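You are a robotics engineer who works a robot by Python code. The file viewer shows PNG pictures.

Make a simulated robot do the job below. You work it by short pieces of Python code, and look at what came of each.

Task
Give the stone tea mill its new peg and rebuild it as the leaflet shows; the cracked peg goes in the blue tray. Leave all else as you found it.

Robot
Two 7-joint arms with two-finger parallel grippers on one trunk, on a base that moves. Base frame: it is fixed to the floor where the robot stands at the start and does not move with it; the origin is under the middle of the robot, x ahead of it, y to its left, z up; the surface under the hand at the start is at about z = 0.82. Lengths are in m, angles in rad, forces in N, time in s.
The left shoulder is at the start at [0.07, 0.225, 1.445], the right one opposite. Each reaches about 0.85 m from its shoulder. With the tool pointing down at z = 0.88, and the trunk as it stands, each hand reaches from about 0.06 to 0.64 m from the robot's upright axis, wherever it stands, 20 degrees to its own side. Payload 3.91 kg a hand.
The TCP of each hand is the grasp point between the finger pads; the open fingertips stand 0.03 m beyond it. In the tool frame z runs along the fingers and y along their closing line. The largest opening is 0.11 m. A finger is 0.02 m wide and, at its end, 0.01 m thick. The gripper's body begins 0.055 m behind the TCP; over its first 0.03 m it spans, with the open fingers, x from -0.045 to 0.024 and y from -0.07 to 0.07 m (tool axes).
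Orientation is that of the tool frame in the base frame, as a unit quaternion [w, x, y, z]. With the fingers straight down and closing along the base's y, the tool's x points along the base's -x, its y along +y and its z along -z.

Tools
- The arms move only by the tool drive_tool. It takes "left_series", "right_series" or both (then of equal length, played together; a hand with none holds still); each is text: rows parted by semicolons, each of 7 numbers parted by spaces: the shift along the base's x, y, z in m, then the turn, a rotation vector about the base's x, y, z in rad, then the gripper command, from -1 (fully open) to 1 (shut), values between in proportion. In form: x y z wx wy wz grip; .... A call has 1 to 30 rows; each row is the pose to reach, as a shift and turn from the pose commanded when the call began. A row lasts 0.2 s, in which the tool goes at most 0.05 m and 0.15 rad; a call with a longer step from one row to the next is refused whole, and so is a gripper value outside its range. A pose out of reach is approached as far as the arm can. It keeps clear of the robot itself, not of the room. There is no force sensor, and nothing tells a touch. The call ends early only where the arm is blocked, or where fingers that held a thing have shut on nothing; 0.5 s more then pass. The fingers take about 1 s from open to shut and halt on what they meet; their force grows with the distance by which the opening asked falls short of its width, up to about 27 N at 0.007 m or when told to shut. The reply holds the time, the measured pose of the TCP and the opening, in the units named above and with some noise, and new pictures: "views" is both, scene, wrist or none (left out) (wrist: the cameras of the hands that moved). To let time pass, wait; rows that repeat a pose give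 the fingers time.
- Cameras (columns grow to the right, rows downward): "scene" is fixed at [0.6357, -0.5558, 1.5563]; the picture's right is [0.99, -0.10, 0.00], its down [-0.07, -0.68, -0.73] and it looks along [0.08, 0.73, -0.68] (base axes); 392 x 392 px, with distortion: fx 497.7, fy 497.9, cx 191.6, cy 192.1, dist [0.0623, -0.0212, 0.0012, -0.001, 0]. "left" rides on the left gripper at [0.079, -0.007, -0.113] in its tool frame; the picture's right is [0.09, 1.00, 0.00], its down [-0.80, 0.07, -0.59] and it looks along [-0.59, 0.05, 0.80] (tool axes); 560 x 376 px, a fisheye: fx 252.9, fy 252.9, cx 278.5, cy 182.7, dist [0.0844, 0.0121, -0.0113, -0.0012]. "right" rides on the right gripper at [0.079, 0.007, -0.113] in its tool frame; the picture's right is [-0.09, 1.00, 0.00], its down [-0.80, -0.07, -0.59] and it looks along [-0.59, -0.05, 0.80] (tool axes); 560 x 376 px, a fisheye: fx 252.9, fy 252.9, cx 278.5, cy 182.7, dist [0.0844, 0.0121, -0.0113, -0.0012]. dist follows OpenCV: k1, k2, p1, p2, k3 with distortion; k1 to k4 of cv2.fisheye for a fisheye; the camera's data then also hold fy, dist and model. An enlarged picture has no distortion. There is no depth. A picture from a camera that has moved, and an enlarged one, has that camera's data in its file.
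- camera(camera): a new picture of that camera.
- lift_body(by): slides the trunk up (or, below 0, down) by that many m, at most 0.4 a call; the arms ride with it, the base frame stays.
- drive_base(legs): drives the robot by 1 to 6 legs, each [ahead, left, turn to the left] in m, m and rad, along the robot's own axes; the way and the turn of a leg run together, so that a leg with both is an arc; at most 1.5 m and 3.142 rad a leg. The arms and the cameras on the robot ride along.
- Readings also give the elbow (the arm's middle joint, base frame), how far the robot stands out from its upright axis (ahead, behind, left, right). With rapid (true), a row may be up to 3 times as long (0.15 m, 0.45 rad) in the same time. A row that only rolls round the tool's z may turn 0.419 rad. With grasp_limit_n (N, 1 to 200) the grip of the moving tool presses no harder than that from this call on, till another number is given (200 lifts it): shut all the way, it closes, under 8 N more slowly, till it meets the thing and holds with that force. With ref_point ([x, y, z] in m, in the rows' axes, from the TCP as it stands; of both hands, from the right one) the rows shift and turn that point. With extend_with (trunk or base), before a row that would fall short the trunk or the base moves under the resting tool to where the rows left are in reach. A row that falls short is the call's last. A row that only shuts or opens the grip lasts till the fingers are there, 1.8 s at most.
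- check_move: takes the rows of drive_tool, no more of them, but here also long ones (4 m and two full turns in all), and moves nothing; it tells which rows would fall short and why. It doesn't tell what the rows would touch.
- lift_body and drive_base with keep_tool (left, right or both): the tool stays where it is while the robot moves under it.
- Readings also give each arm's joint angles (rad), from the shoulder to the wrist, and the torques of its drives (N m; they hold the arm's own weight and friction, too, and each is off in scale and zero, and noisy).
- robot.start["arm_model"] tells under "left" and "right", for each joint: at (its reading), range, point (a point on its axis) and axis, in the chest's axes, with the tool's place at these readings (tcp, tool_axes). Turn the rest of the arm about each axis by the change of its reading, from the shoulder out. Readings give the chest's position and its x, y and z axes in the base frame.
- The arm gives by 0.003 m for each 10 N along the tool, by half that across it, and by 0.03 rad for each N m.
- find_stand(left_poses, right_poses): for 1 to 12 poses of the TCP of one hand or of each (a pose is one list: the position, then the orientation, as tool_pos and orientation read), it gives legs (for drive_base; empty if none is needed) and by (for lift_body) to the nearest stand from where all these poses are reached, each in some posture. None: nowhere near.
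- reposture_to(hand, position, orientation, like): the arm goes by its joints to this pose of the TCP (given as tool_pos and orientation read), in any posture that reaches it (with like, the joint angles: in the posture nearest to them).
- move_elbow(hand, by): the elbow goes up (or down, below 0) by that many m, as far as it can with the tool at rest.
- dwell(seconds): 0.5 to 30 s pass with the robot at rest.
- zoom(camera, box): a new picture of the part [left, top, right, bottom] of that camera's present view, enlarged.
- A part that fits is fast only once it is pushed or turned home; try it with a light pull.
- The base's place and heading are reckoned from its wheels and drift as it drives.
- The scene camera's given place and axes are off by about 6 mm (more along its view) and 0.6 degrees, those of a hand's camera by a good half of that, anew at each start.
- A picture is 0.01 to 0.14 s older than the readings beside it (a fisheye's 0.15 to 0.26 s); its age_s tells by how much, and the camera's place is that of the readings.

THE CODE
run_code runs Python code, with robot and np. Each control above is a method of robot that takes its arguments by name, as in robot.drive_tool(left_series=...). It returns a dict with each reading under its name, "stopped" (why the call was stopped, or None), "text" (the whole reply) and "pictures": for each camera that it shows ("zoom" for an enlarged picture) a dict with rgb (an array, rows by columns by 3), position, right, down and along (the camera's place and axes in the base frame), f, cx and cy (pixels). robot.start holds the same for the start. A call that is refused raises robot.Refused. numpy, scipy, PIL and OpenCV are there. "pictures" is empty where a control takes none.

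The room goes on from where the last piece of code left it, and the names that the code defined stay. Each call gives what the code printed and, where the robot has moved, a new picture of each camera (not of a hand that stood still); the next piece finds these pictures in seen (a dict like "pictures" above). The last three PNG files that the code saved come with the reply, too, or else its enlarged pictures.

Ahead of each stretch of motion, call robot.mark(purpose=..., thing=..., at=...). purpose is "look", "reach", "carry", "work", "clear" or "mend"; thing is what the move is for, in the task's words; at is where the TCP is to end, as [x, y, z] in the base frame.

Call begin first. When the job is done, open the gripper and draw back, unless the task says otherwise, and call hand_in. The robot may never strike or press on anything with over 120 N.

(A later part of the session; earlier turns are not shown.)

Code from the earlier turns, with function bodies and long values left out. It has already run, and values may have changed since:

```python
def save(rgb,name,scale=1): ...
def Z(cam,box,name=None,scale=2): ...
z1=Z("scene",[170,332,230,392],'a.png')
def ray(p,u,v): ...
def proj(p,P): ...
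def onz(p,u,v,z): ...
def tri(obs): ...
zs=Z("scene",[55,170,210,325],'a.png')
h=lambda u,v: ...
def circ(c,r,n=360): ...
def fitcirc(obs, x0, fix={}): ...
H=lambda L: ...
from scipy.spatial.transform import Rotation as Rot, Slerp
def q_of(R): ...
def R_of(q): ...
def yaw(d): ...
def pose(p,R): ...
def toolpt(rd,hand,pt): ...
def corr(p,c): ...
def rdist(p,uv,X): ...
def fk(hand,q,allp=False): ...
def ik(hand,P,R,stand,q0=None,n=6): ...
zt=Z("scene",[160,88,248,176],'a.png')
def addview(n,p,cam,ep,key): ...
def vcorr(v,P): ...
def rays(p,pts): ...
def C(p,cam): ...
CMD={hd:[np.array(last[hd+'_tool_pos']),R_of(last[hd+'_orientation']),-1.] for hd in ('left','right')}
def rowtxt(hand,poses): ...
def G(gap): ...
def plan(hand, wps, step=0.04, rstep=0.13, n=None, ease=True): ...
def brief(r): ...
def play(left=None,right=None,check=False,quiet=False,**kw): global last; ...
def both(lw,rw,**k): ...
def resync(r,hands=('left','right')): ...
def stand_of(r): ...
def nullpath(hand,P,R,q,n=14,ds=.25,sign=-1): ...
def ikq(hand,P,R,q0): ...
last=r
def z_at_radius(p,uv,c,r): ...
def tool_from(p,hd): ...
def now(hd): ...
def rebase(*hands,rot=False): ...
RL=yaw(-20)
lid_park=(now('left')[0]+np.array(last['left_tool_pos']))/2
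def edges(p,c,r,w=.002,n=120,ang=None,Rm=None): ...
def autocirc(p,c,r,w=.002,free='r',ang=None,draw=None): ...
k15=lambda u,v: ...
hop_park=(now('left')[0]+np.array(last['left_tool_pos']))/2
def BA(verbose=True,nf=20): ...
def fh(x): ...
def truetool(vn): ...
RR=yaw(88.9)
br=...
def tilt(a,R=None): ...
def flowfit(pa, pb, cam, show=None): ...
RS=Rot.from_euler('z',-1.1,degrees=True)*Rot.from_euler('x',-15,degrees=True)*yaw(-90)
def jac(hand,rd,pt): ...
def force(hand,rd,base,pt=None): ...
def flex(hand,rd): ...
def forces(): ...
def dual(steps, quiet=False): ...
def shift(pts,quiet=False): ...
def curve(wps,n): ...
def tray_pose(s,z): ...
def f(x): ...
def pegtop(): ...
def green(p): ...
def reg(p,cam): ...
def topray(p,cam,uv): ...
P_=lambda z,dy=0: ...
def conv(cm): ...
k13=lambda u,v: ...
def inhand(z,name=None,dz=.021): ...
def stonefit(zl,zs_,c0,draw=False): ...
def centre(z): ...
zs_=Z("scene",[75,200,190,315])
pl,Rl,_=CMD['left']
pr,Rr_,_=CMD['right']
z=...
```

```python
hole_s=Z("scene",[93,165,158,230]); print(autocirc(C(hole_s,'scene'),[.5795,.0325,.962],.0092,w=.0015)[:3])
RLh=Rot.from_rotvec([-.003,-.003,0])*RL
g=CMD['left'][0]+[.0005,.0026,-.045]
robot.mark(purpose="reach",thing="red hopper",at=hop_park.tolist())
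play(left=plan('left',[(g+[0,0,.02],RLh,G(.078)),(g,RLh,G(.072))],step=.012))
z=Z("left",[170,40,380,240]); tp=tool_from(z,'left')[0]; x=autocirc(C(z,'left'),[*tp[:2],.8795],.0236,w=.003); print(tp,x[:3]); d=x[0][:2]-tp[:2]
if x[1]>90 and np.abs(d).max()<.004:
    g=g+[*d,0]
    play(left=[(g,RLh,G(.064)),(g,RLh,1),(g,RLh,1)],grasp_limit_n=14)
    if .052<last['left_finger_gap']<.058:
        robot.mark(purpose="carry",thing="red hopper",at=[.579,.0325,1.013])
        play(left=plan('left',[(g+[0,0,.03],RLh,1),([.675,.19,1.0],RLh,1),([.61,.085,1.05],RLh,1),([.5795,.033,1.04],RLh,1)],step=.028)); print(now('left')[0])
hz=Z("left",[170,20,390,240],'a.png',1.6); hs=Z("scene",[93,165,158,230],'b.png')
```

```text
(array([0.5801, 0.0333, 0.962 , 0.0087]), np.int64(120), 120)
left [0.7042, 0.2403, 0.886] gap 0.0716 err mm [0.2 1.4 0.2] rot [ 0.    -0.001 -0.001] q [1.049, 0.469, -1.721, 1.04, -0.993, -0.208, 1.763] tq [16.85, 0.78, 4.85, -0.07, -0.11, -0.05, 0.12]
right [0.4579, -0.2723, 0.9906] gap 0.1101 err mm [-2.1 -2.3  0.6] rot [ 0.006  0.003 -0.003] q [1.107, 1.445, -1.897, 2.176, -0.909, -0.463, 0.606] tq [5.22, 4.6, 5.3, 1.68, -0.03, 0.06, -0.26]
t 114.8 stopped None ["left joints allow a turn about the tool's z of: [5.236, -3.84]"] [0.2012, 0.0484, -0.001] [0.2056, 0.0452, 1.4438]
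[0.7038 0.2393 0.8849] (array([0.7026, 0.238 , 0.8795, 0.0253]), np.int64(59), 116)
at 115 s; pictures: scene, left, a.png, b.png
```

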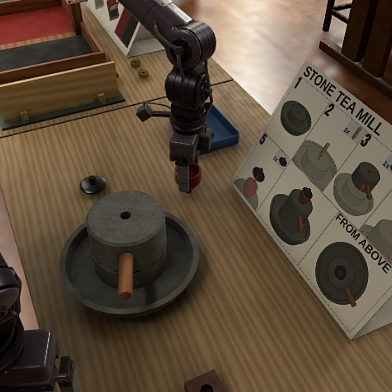

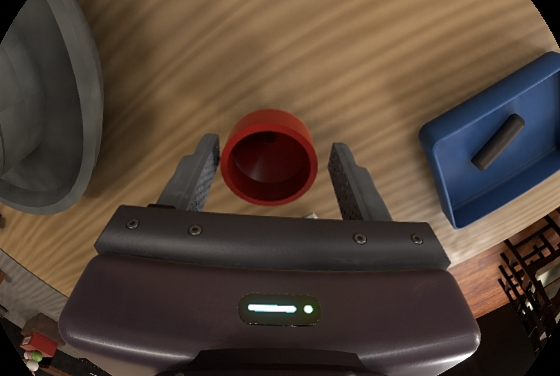

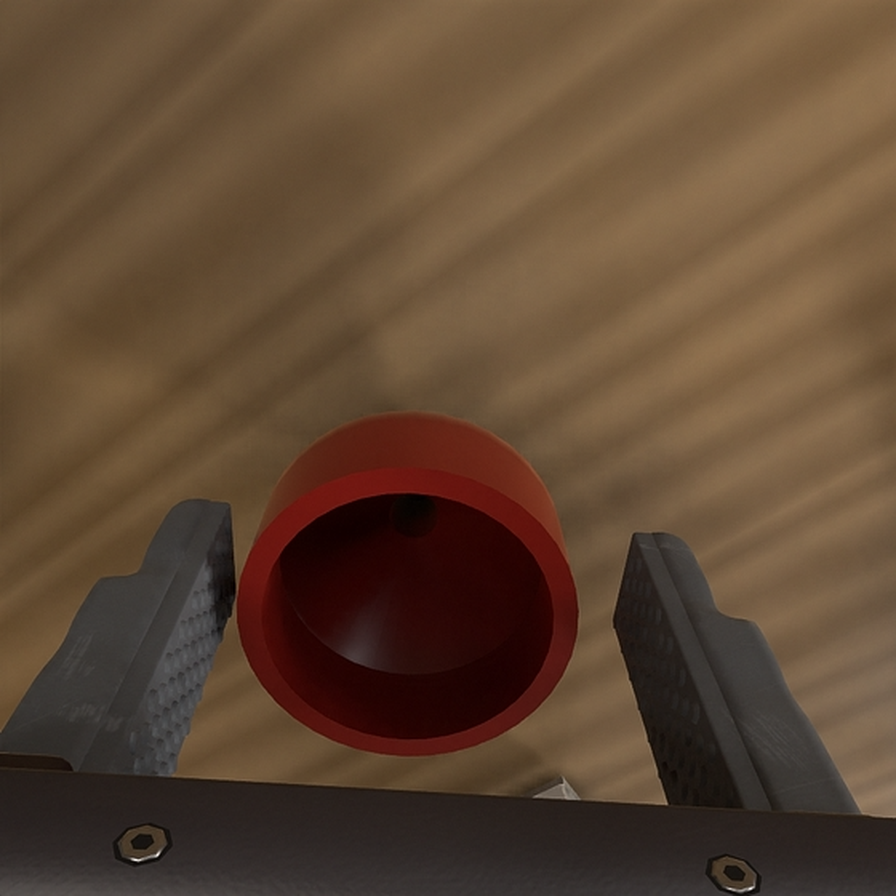

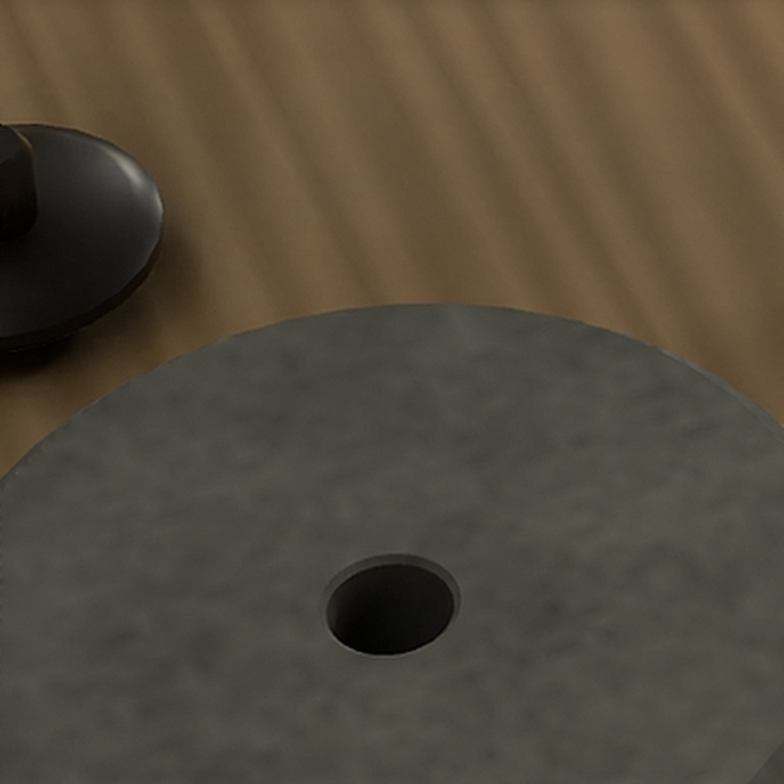

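```python
def hoprim(z,dz=-.0062):
    tp=tool_from(z,'left')[0]; m=C(z,'left')
    o=max((autocirc(m,tp+[a,b,dz],.0236,w=.0018) for a in (-.002,0,.002) for b in (-.002,0,.002)),key=lambda o:o[1]); print('rim',o[:3],'rel',((o[0][:3]-tp)*1000).round(1)); return o,tp
x,tp=hoprim(hz); d=x[0][:2]-tp[:2]
if x[1]>100 and np.abs(d).max()<.005:
    g=g+[*(d*.9),0]
    play(left=[(g,RLh,G(.066)),(g,RLh,1),(g,RLh,1)],grasp_limit_n=14)
    if .052<last['left_finger_gap']<.058:
        robot.mark(purpose="carry",thing="red hopper",at=[.579,.0325,1.013])
        play(left=plan('left',[(g+[0,0,.03],RLh,1),([.675,.19,1.0],RLh,1),([.61,.085,1.05],RLh,1),([.5795,.033,1.04],RLh,1)],step=.028)); print(now('left')[0])
        hz=Z("left",[170,20,390,240],'a.png',1.6); hs=Z("scene",[93,165,158,230],'b.png'); hoprim(hz)
        print('stone',autocirc(C(hz,'left'),[.579,.0325,.959],.0645,w=.0015,ang=np.arange(40,280,4))[:3],autocirc(C(hz,'left'),[.579,.0325,.962],.0612,w=.0015,ang=np.arange(40,280,4))[:3])
```

```text
rim (array([0.7013, 0.2364, 0.8787, 0.0235]), np.int64(120), 120) rel [-2.5 -3.  -6.2]
left [0.7023, 0.2366, 0.8859] gap 0.0551 err mm [0.5 0.4 0.1] rot [ 0.004 -0.003  0.005] q [1.045, 0.471, -1.716, 1.058, -0.995, -0.223, 1.78] tq [15.77, 1.59, 4.5, -0.03, -0.17, -0.02, 0.09]
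right [0.4579, -0.2725, 0.9906] gap 0.1101 err mm [-2.1 -2.5  0.6] rot [ 0.006  0.003 -0.003] q [1.107, 1.443, -1.897, 2.176, -0.909, -0.463, 0.606] tq [5.03, 4.26, 5.5, 1.75, -0.06, 0.0, -0.23]
t 116.4 stopped None ["left joints allow a turn about the tool's z of: [5.236, -3.84]"] [0.2012, 0.0484, -0.001] [0.2056, 0.0449, 1.4439]
left [0.5789, 0.0305, 1.04] gap 0.0548 err mm [-0.6 -2.5  0. ] rot [ 0.006 -0.004  0.007] q [1.381, 0.187, -1.824, 1.676, -1.3, -0.225, 2.71] tq [15.09, -1.13, 7.15, 0.46, -0.1, 0.01, -0.01]
right [0.4578, -0.273, 0.9903] gap 0.1101 err mm [-2.2 -3.   0.3] rot [ 0.006  0.003 -0.003] q [1.108, 1.442, -1.895, 2.178, -0.913, -0.464, 0.611] tq [5.03, 4.28, 5.0, 2.82, -0.14, -0.08, -0.16]
t 119.3 stopped None ["left joints allow a turn about the tool's z of: [6.109, -0.349]"] [0.2012, 0.0484, -0.001] [0.2052, 0.0425, 1.444]
[0.5789 0.03   1.0422]
rim (array([0.5781, 0.0301, 1.036 , 0.0235]), np.int64(118), 120) rel [-0.7  0.1 -6.2]
stone (array([0.5784, 0.0314, 0.959 , 0.0641]), np.int64(35), 58) (array([0.5801, 0.0314, 0.962 , 0.0623]), np.int64(38), 58)
at 119 s; pictures: scene, left, a.png, b.png
```

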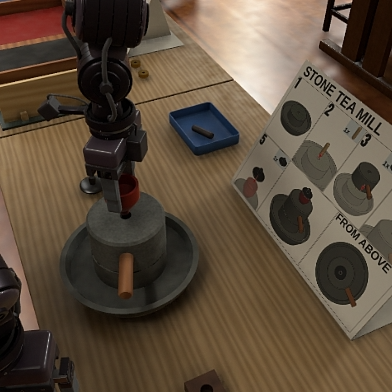

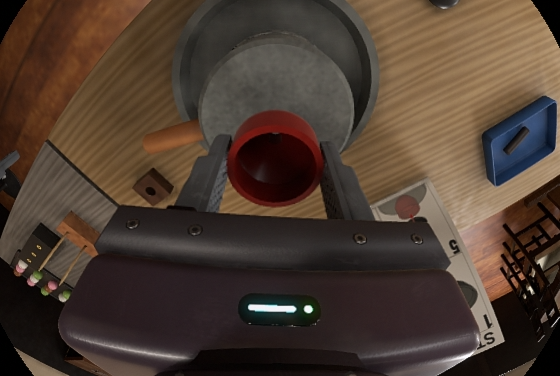

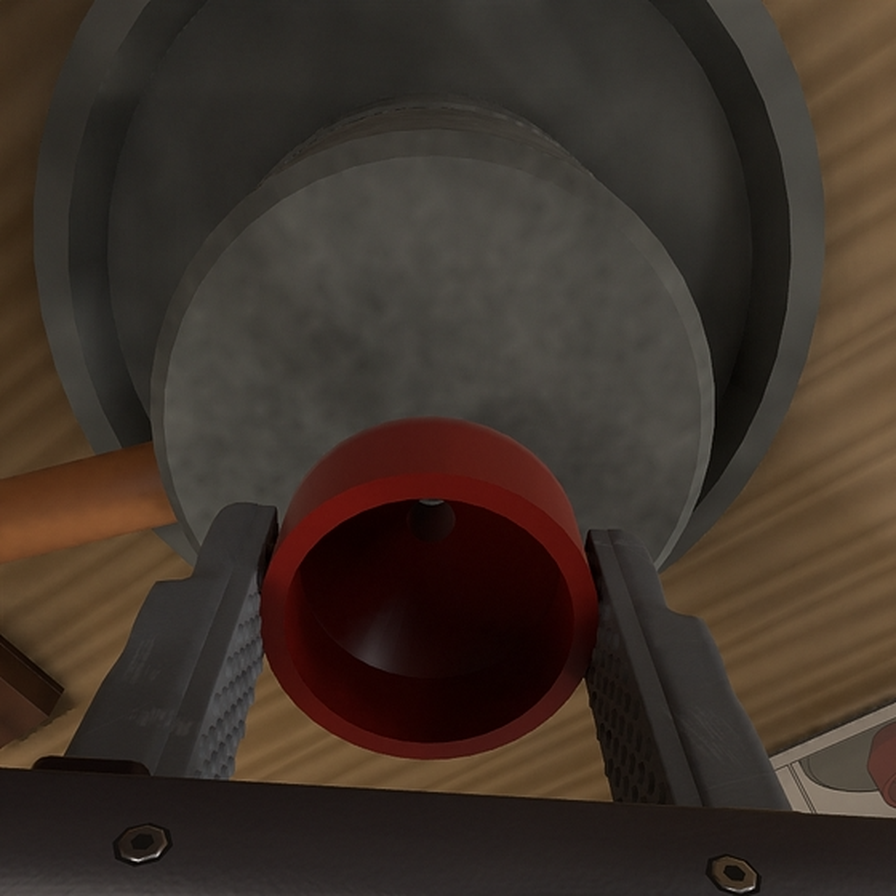

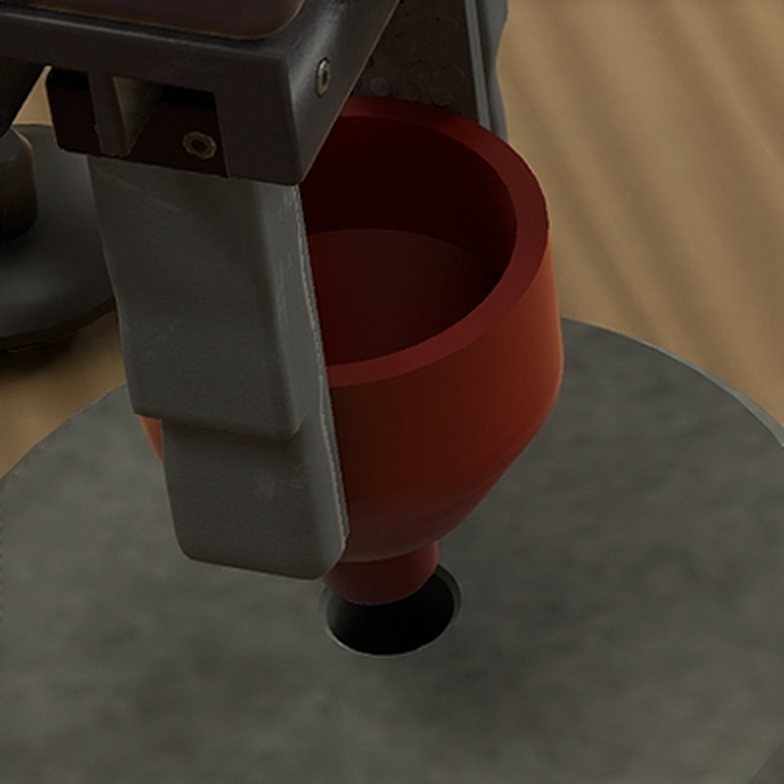

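```python
m=C(hs,'scene'); hc=np.array([.5801,.0333])
c,_=fitcirc([(m,H([(327,585),(345,600),(378,606),(410,598),(432,578)]))],[.58,.032,.974,.0075],fix={2:.974}); print('spigot',c,_)
print('right edge',onz(m,*h(438,550),.978), 'hole right edge',onz(m,*h(454,605),.961))
c,_=fitcirc([(m,H([(330,365),(400,353),(460,318),(500,272),(515,220),(498,162),(450,125),(400,113),(350,115)]))],[.58,.032,1.035,.0236],fix={2:1.035}); print('rim',c,_)
L=C(hz,'left'); k16=lambda u,v:((u-.3)/1.6,(v-.3)/1.6)
print('bore',onz(L,*k16(432,520),.988))
print('stone',fitcirc([(L,[k16(*a) for a in [(150,410),(165,320),(215,232),(290,165),(370,134),(440,128),(520,142),(600,185),(670,265),(708,350),(715,430),(700,505),(160,490),(185,548)]])],[.579,.032,.959,.0645],fix={3:.0645}))
```

```text
spigot [0.5798 0.0298 0.974  0.0077] 2.5492754592396773e-05
right edge [0.588  0.0279 0.978 ] hole right edge [0.5887 0.0342 0.961 ]
rim [0.5789 0.0289 1.035  0.0244] 0.000610504126091288
bore [0.5816 0.0296 0.988 ]
stone (array([0.5786, 0.0304, 0.9628, 0.0645]), np.float64(0.00048491745697860954))
at 119 s; pictures: none, as the robot has not moved
```

```python
bt=np.array(last['left_joint torques']); g=CMD['left'][0]+[.0004,.0017,0]
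robot.mark(purpose="carry",thing="red hopper",at=[.579,.0325,1.013])
play(left=[(g+[0,0,-d],RLh,1) for d in (.003,.007,.011,.016)]); F=force('left',last,bt); print(F,now('left')[0])
hs2=Z("scene",[93,165,158,230])
if F[2]>-5 and last['left_tool_pos'][2]-CMD['left'][0][2]<.003:
    play(left=[(g+[0,0,-d],RLh,1) for d in (.021,.026,.029,.031)]); F=force('left',last,bt); print(F,now('left')[0])
hz=Z("left",[170,20,390,240],'a.png',1.3); hs3=Z("scene",[93,165,158,230]); hoprim(hz); save(np.hstack([hs2['rgb'],hs3['rgb']]),'b.png',2)
```

```text
left [0.5779, 0.0346, 1.0241] gap 0.0548 err mm [-2.  -0.1  0.1] rot [-0.    -0.005  0.005] q [1.351, 0.192, -1.847, 1.655, -1.264, -0.251, 2.679] tq [14.27, -0.69, 5.65, 0.17, -0.72, 0.22, 0.01]
right [0.458, -0.273, 0.9903] gap 0.1101 err mm [-2.  -3.   0.3] rot [ 0.006  0.003 -0.003] q [1.108, 1.442, -1.895, 2.178, -0.913, -0.464, 0.611] tq [4.71, 3.64, 5.23, 2.36, -0.12, -0.12, -0.18]
t 120.4 stopped None ["left joints allow a turn about the tool's z of: [6.109, -0.349]"] [0.2012, 0.0483, -0.001] [0.2056, 0.0428, 1.444]
[-1.1  2.3 -1.9] [0.5792 0.0335 1.0232]
left [0.5795, 0.0334, 1.0131] gap 0.0548 err mm [-0.4 -1.3  4.1] rot [-0.    -0.003  0.005] q [1.33, 0.183, -1.859, 1.621, -1.244, -0.26, 2.653] tq [13.6, -0.85, 4.19, -0.3, -0.6, -0.33, 0.07]
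right [0.4585, -0.2725, 0.9908] gap 0.1101 err mm [-1.5 -2.5  0.8] rot [ 0.006  0.003 -0.003] q [1.107, 1.438, -1.897, 2.175, -0.911, -0.464, 0.611] tq [4.49, 4.52, 4.91, 2.53, 0.11, -0.1, -0.2]
t 121.7 stopped None ["left joints allow a turn about the tool's z of: [6.109, -0.349]"] [0.2012, 0.0484, -0.001] [0.2053, 0.0433, 1.4457]
[ 1.2  1.9 -7.6] [0.5799 0.0339 1.0125]
rim (array([0.5794, 0.034 , 1.0063, 0.0235]), np.int64(120), 120) rel [-0.6  0.1 -6.2]
at 122 s; pictures: scene, left, a.png, b.png
```

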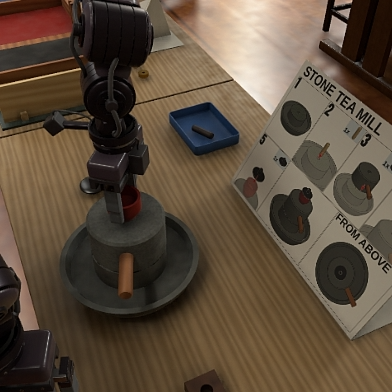

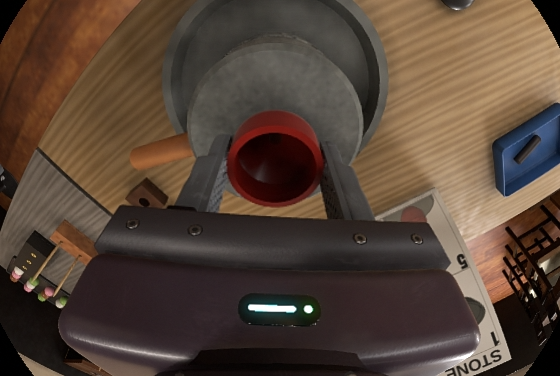

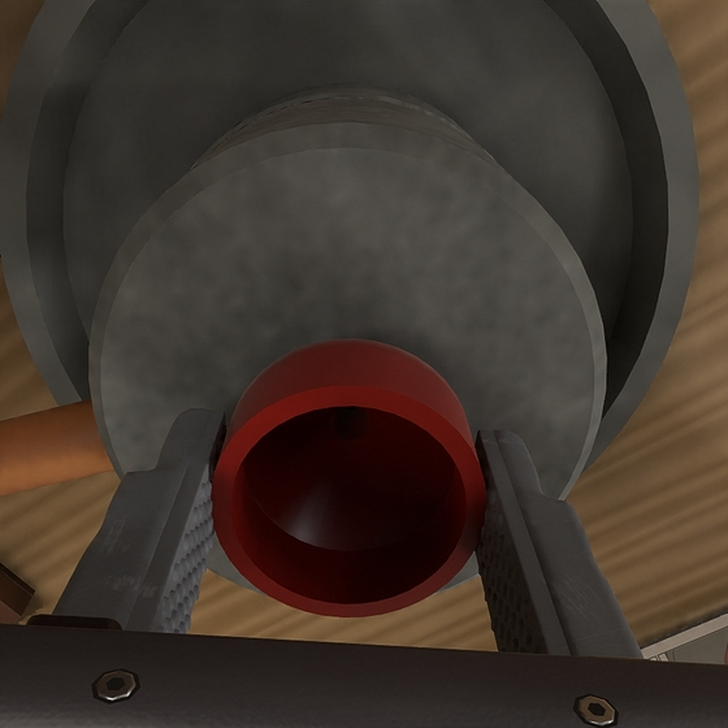

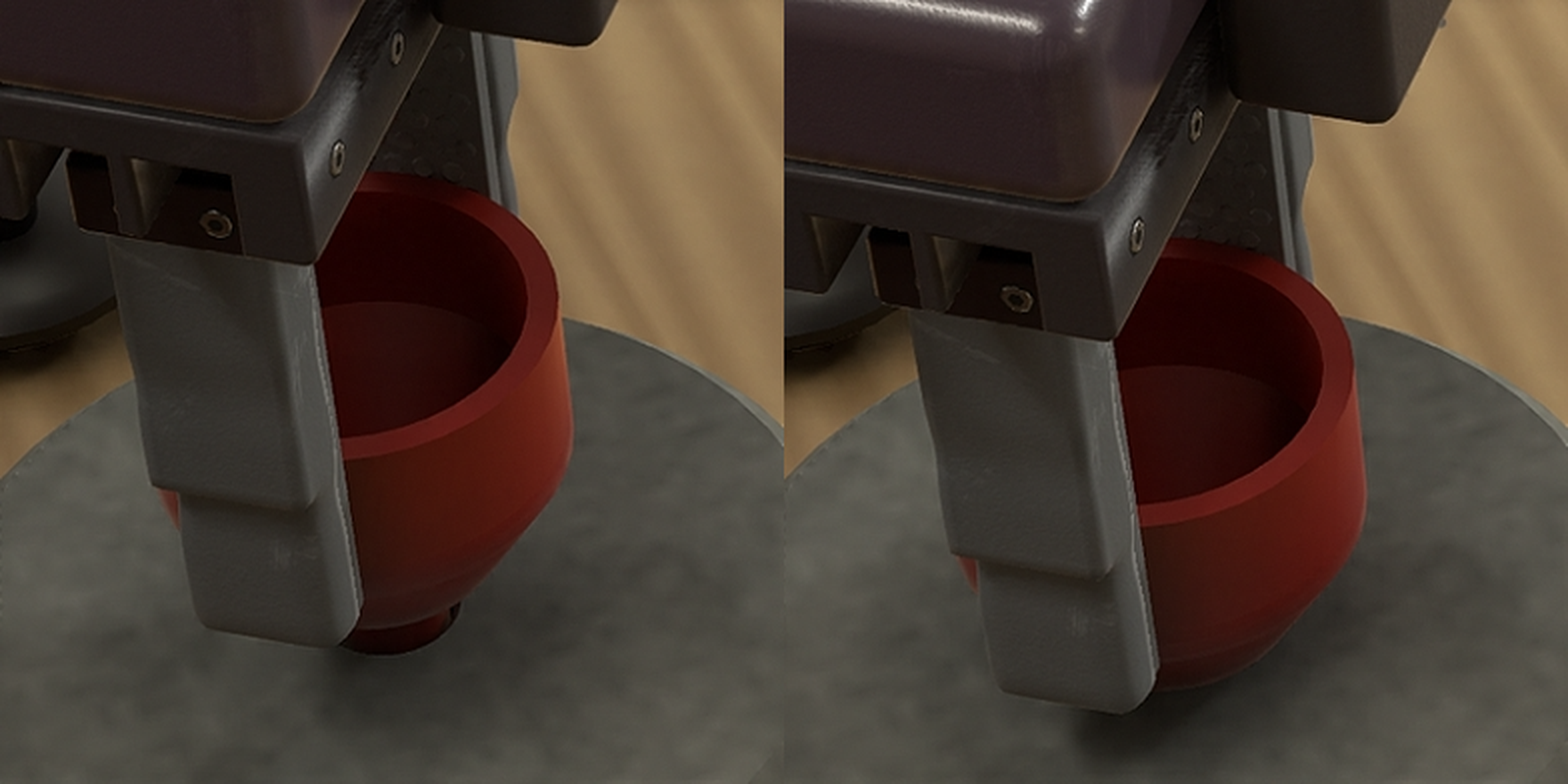

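```python
g=CMD['left'][0]+[0,-.0006,.003]
robot.mark(purpose="clear",thing="red hopper",at=(g+[0,0,.045]).tolist())
play(left=[(g,RLh,1),(g,RLh,G(.078))],quiet=True)
robot.mark(purpose="reach",thing="lid of the tea mill",at=lid_park.tolist())
play(left=plan('left',[(g+[0,0,.035],RLh,G(.078)),([.565,.07,1.058],RLh,G(.07)),([.515,.22,.99],RLh,G(.045)),(lid_park+[.0005,0,.035],RLh,G(.04))],step=.03))
z=Z("left",[190,40,370,220],'a.png',1.3); tp=tool_from(z,'left')[0]; print(tp,lid_park)
print(max((autocirc(C(z,'left'),[lid_park[0]+a,lid_park[1]+b,.8275],.029,w=.0015) for a in (-.002,0,.002) for b in (-.002,0,.002)),key=lambda o:o[1])[:3])
hs4=Z("scene",[93,165,158,230],'b.png'); print(autocirc(C(hs4,'scene'),[.580,.033,1.0065],.0236,w=.0018)[:3])
```

```text
left [0.5026, 0.2696, 0.8969] gap 0.0401 err mm [ 3.3 -0.8 -0.8] rot [0.005 0.001 0.003] q [1.173, 0.848, -2.171, 1.84, -0.728, -0.469, 2.089] tq [10.3, 1.47, 4.08, 2.01, -0.24, -0.02, 0.06]
right [0.4578, -0.2714, 0.9901] gap 0.1101 err mm [-2.2 -1.4  0.1] rot [ 0.006  0.003 -0.003] q [1.107, 1.442, -1.897, 2.175, -0.909, -0.461, 0.607] tq [5.27, 4.65, 5.14, 2.24, -0.04, 0.01, -0.22]
t 126.1 stopped None ["left joints allow a turn about the tool's z of: [5.236, -1.047]"] [0.2012, 0.0484, -0.001] [0.2049, 0.0458, 1.4462]
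[0.5029 0.2676 0.8959] [0.4988 0.2704 0.8627]
(array([0.4984, 0.2683, 0.8275, 0.0289]), np.int64(110), 116)
(array([0.58  , 0.0322, 1.0065, 0.0237]), np.int64(120), 120)
at 126 s; pictures: scene, left, a.png, b.png
```

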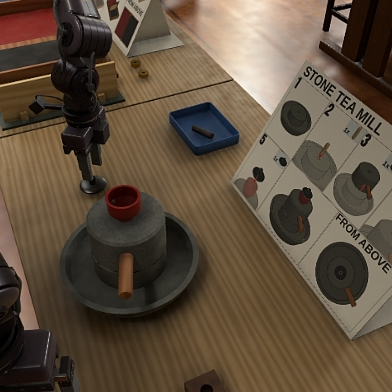

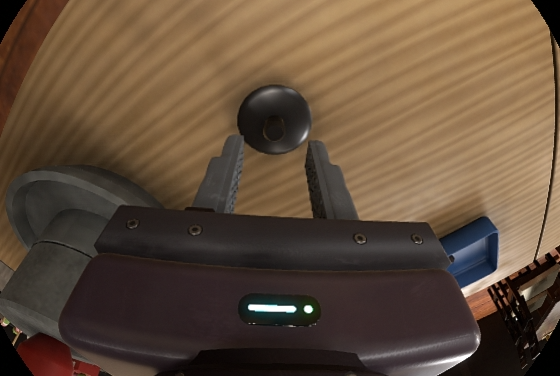

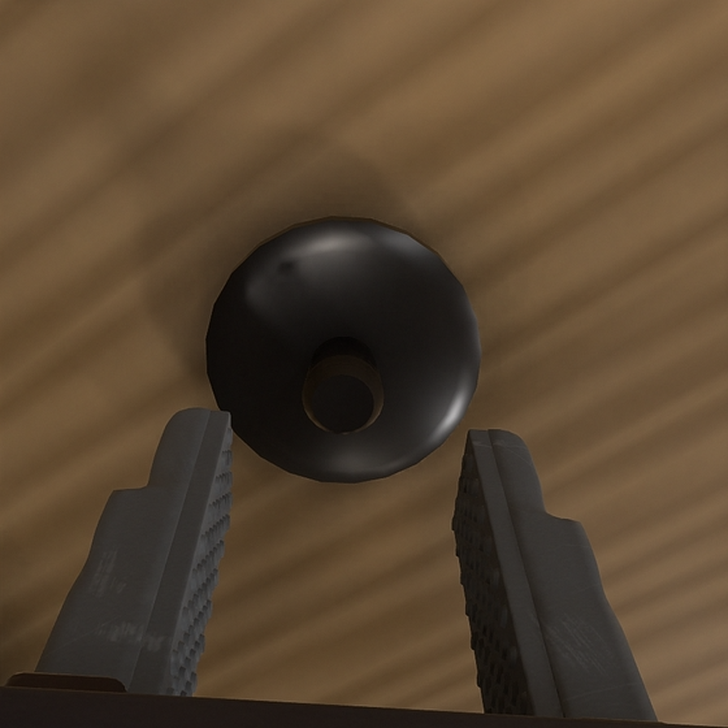

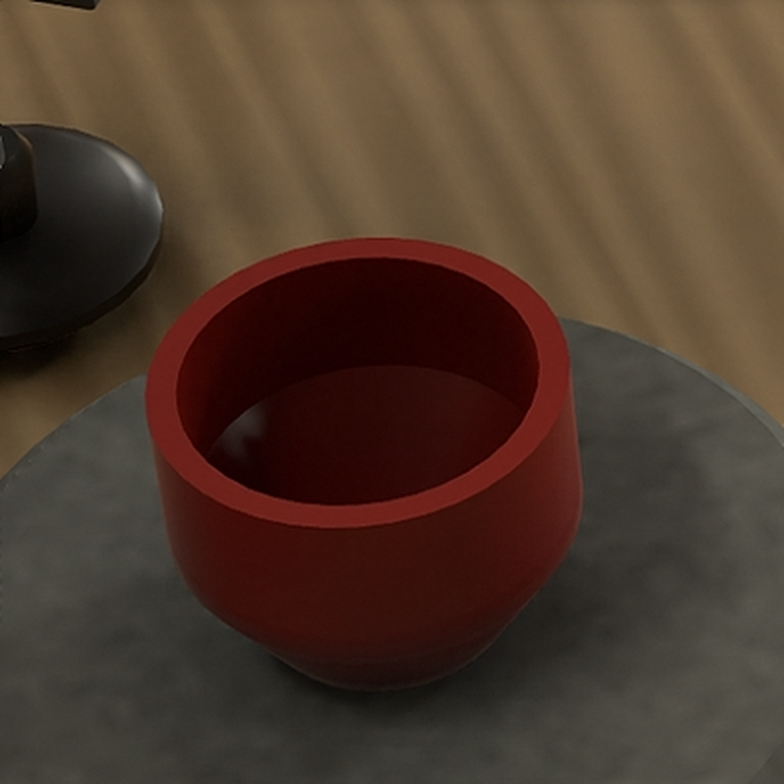

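```python
g=CMD['left'][0]+[-.003,.0004,-.0335]
play(left=plan('left',[(g+[0,0,.012],RLh,G(.036)),(g,RLh,G(.032))],step=.012))
def lidfit(z,zc):
    tp=tool_from(z,'left')[0]; o=max((autocirc(C(z,'left'),[tp[0]+a,tp[1]+b,zc],.029,w=.0015,free='',ang=np.r_[85:236:4,315:366:4]) for a in (-.002,0,.002) for b in (-.002,0,.002)),key=lambda o:o[1]); print('lid',o[:3],'rel',((o[0][:3]-tp)*1000).round(1)); return o,tp
z=Z("left",[180,40,380,230]); o,tp=lidfit(z,.8275); d=o[0][:2]-tp[:2]
if o[1]>35 and np.abs(d).max()<.004:
    g=g+[*(d*.8),0]
    play(left=[(g,RLh,G(.026)),(g,RLh,1),(g,RLh,1)],grasp_limit_n=14); lid_g=(now('left')[0]+np.array(last['left_tool_pos']))/2; print(lid_g)
    if .012<last['left_finger_gap']<.018:
        robot.mark(purpose="carry",thing="lid of the tea mill",at=[.5795,.0325,1.043])
        play(left=plan('left',[(g+[0,0,.03],RLh,1),([.515,.22,1.0],RLh,1),([.562,.085,1.068],RLh,1),([.5803,.0338,1.062],RLh,1)],step=.028)); print(now('left')[0])
z=Z("left",[180,40,380,230],'a.png',1.6); ls=Z("scene",[93,155,158,220],'b.png')
tp=tool_from(z,'left')[0]; lidfit(z,tp[2]-(lid_g[2]-.8275)); print('hopper',autocirc(C(z,'left'),[.579,.0325,1.0063],.0279,w=.002,free='',ang=np.arange(110,211,3))[:3])
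```

```text
left [0.4979, 0.27, 0.8635] gap 0.0322 err mm [ 1.6 -0.8 -0.7] rot [0.007 0.    0.003] q [1.066, 0.819, -2.135, 1.744, -0.67, -0.478, 2.023] tq [10.72, 1.65, 3.71, 1.99, -0.11, 0.07, 0.05]
right [0.4576, -0.2713, 0.9903] gap 0.1101 err mm [-2.4 -1.3  0.3] rot [ 0.006  0.003 -0.003] q [1.108, 1.443, -1.895, 2.176, -0.913, -0.461, 0.607] tq [5.14, 4.03, 5.08, 1.88, -0.03, 0.03, -0.2]
t 127.1 stopped None ["left joints allow a turn about the tool's z of: [5.236, -1.222]"] [0.2012, 0.0484, -0.001] [0.2053, 0.0455, 1.4456]
lid (array([0.4974, 0.2704, 0.8275, 0.029 ]), np.int64(39), 51) rel [ -0.1  -0.1 -38.3]
left [0.4952, 0.2686, 0.8639] gap 0.0145 err mm [-1.1 -2.1 -0.3] rot [0.007 0.002 0.003] q [1.063, 0.82, -2.135, 1.745, -0.665, -0.485, 2.021] tq [9.93, 2.36, 3.21, 2.17, -0.31, 0.05, 0.04]
right [0.4578, -0.2715, 0.9901] gap 0.1101 err mm [-2.2 -1.5  0.1] rot [ 0.006  0.003 -0.003] q [1.108, 1.443, -1.895, 2.176, -0.913, -0.461, 0.607] tq [5.43, 4.97, 4.94, 2.62, 0.02, -0.02, -0.31]
t 128.8 stopped None ["left joints allow a turn about the tool's z of: [5.236, -1.222]"] [0.2012, 0.0484, -0.001] [0.2054, 0.0452, 1.4456]
[0.4959 0.2693 0.8641]
left [0.58, 0.0323, 1.0605] gap 0.0145 err mm [-0.3 -1.5 -1.5] rot [-0.    -0.005  0.003] q [1.438, 0.195, -1.824, 1.721, -1.309, -0.18, 2.744] tq [15.59, -2.09, 7.63, 0.34, -0.27, -0.04, 0.07]
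right [0.4577, -0.2714, 0.9902] gap 0.1101 err mm [-2.3 -1.4  0.2] rot [ 0.006  0.003 -0.003] q [1.107, 1.44, -1.897, 2.176, -0.909, -0.466, 0.611] tq [5.4, 4.53, 4.75, 2.12, 0.03, 0.1, -0.31]
t 132.0 stopped None ["left joints allow a turn about the tool's z of: [6.109, -0.349]"] [0.2012, 0.0483, -0.001] [0.2053, 0.0437, 1.4457]
[0.5819 0.0325 1.0614]
lid (array([0.5836, 0.0321, 1.0248, 0.029 ]), np.int64(34), 48) rel [  1.7  -0.4 -36.6]
hopper (array([0.581 , 0.0349, 1.0063, 0.0279]), np.int64(34), 34)
at 132 s; pictures: scene, left, a.png, b.png
```

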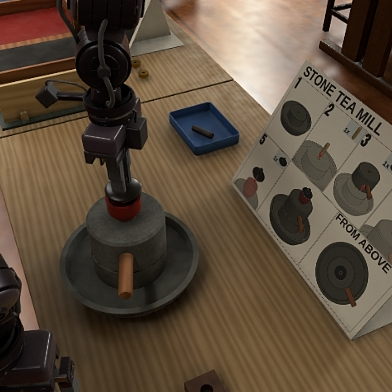

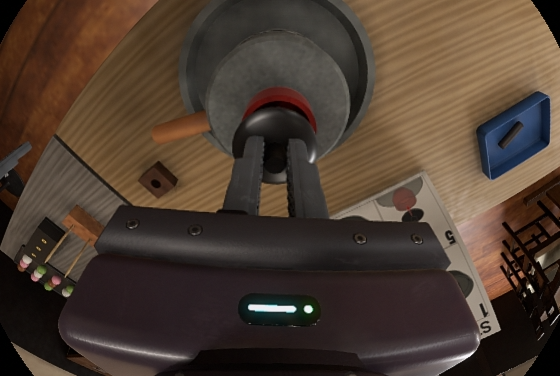

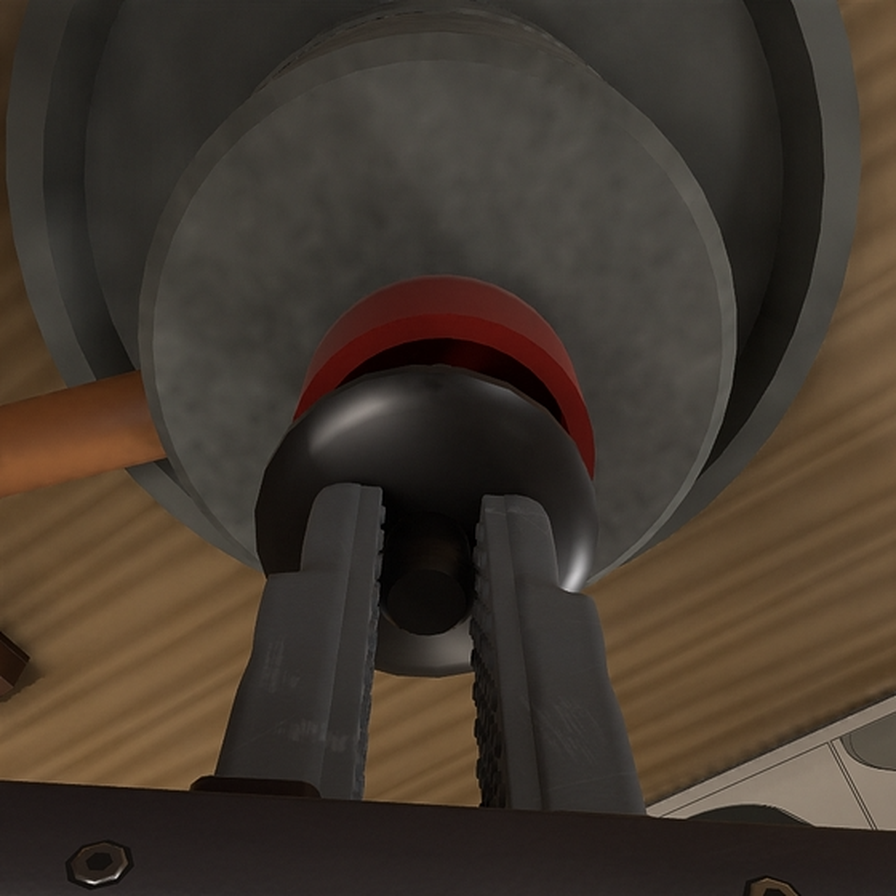

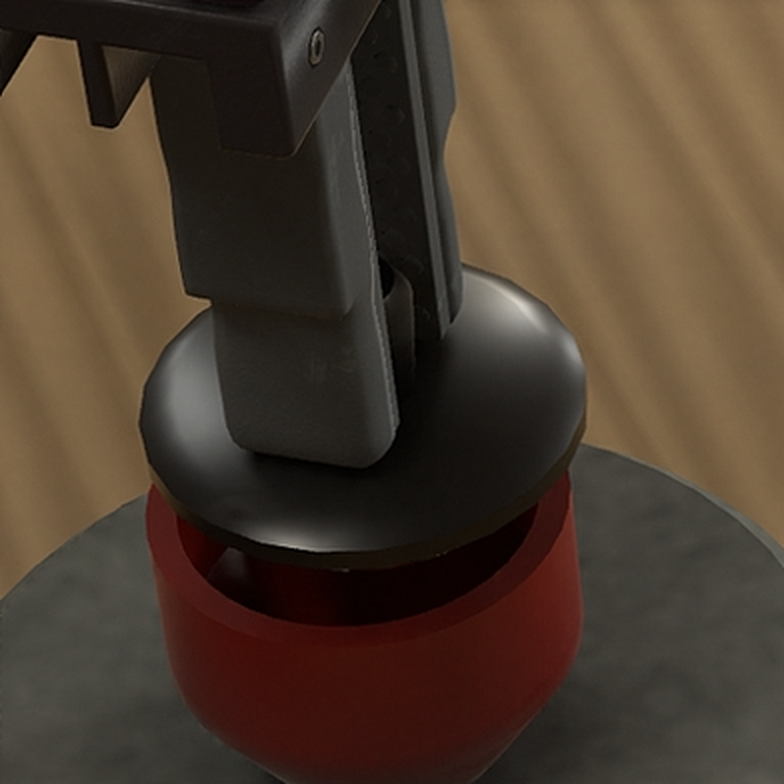

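```python
bt=np.array(last['left_joint torques']); g=CMD['left'][0]+[-.0018,.0012,-.006]
play(left=[(g+[0,0,.003],RLh,1),(g,RLh,1)])
z=Z("left",[180,40,380,230]); tp=tool_from(z,'left')[0]; hp=autocirc(C(z,'left'),[tp[0]+.001,tp[1],1.0063],.0279,w=.002,free='',ang=np.arange(115,206,3)); print(tp,hp[:3])
d=hp[0][:2]-(tp[:2]+[.0013,-.0003]); print('d',d*1000)
if np.abs(d).max()<.003 and hp[1]>22:
    g=g+[*(d*.8),0]
    play(left=[(g+[0,0,-k],RLh,1) for k in (.001,.004,.008,.011,.014)]); print(force('left',last,bt),now('left')[0])
z=Z("left",[180,40,380,230],'a.png',1.3); ls=Z("scene",[93,155,158,220],'b.png')
```

```text
left [0.5788, 0.0344, 1.0575] gap 0.0145 err mm [ 0.3 -0.6  1.5] rot [-0.    -0.005  0.003] q [1.431, 0.197, -1.829, 1.719, -1.302, -0.188, 2.738] tq [14.95, -0.88, 7.32, -0.13, -0.1, -0.07, -0.02]
right [0.4577, -0.2718, 0.9901] gap 0.1101 err mm [-2.3 -1.8  0.1] rot [ 0.006  0.003 -0.003] q [1.107, 1.44, -1.897, 2.176, -0.909, -0.464, 0.609] tq [4.96, 4.48, 5.11, 2.54, 0.05, -0.02, -0.25]
t 132.7 stopped None ["left joints allow a turn about the tool's z of: [6.109, -0.349]"] [0.2012, 0.0484, -0.001] [0.2054, 0.0436, 1.4457]
[0.5781 0.0328 1.0569] (array([0.5777, 0.0336, 1.0063, 0.0279]), np.int64(31), 31)
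d [-1.6958  1.1297]
left [0.578, 0.0346, 1.0441] gap 0.0145 err mm [ 0.9 -1.3  2.1] rot [ 0.002 -0.005  0.003] q [1.421, 0.192, -1.866, 1.705, -1.265, -0.199, 2.73] tq [13.82, -1.18, 5.0, 0.24, -0.23, 0.15, 0.05]
right [0.4574, -0.2719, 0.99] gap 0.1101 err mm [-2.6 -1.9  0. ] rot [ 0.006  0.003 -0.003] q [1.105, 1.438, -1.897, 2.175, -0.908, -0.466, 0.607] tq [4.88, 3.6, 4.96, 2.38, -0.04, 0.09, -0.28]
t 134.1 stopped None ["left joints allow a turn about the tool's z of: [6.109, -0.349]"] [0.2012, 0.0484, -0.001] [0.2051, 0.0432, 1.4465]
[-0.4  0.2 -7.7] [0.5773 0.0346 1.0446]
at 134 s; pictures: scene, left, a.png, b.png
```

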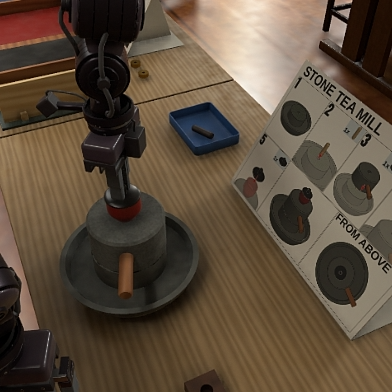

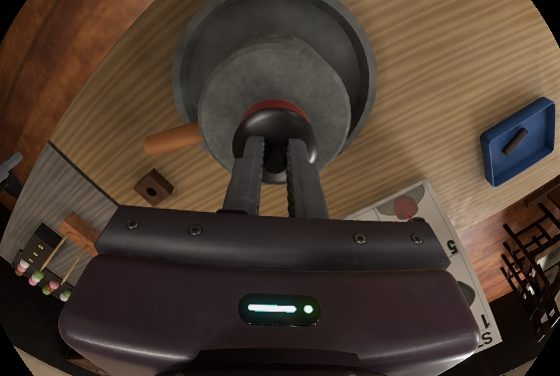

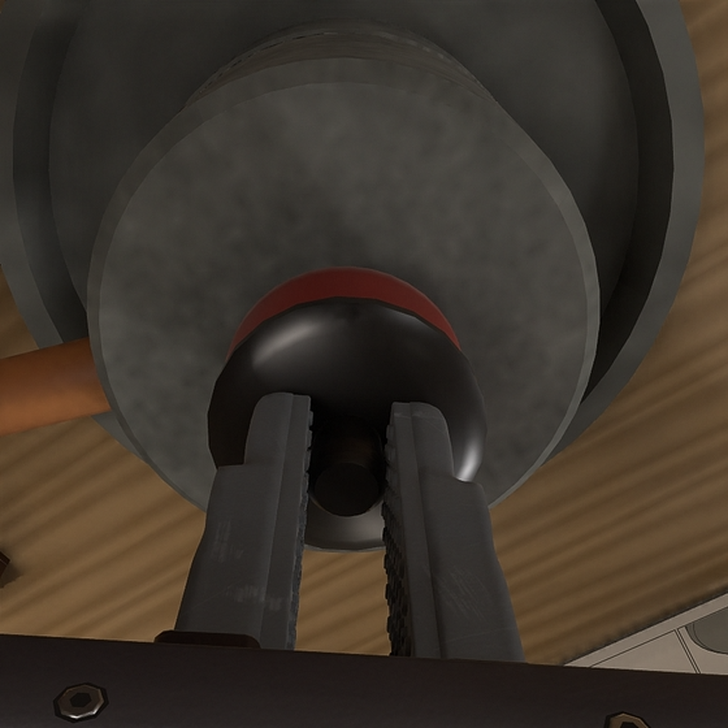

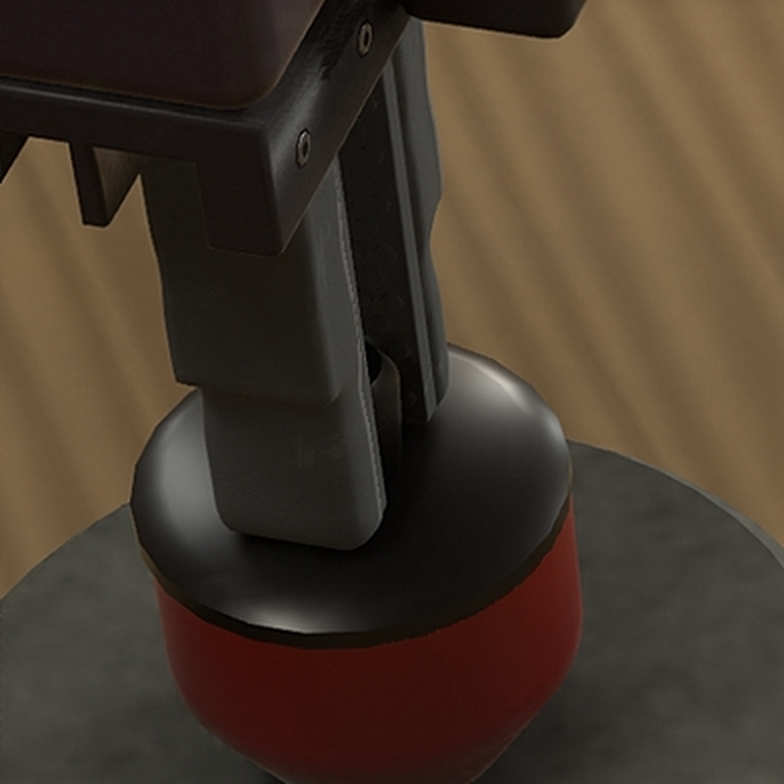

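```python
g=CMD['left'][0]+[.0003,-.0006,.0012]
robot.mark(purpose="clear",thing="lid of the tea mill",at=[.48,.25,1.09])
play(left=[(g,RLh,G(.04))],quiet=True)
if last['left_finger_gap']>.03:
    play(left=plan('left',[(g+[0,0,.03],RLh,G(.05)),([.555,.08,1.092],RLh,G(.08)),([.48,.25,1.09],RLh,-1)],step=.03))
zs9=Z("scene",[55,170,210,325]); save(np.hstack([zs['rgb'],zs9['rgb']]),'a.png',2)
t9=Z("scene",[160,88,248,176]); p9=Z("scene",[170,332,230,392]); save(np.vstack([np.hstack([zt['rgb'],t9['rgb']]),np.hstack([z1['rgb'],p9['rgb']])]),'b.png',1.4)
Z("left",[20,60,220,260],'c.png',1.6)
```

```text
left [0.4798, 0.2531, 1.0904] gap 0.1076 err mm [-0.2  3.1  0.4] rot [ 0.006 -0.002  0.003] q [1.613, 1.042, -2.042, 2.416, -1.255, -0.314, 2.543] tq [9.07, -1.17, 4.5, 0.92, -0.29, 0.09, 0.14]
right [0.4578, -0.2714, 0.9901] gap 0.1101 err mm [-2.2 -1.4  0.1] rot [ 0.006  0.003 -0.003] q [1.141, 1.44, -1.932, 2.175, -0.909, -0.459, 0.611] tq [5.09, 3.88, 5.43, 2.08, -0.1, 0.03, -0.16]
t 137.1 stopped None ["left joints allow a turn about the tool's z of: [5.585, -0.349]"] [0.2012, 0.0484, -0.001] [0.2034, 0.0453, 1.4443]
at 137 s; pictures: scene, left, a.png, b.png, c.png
```

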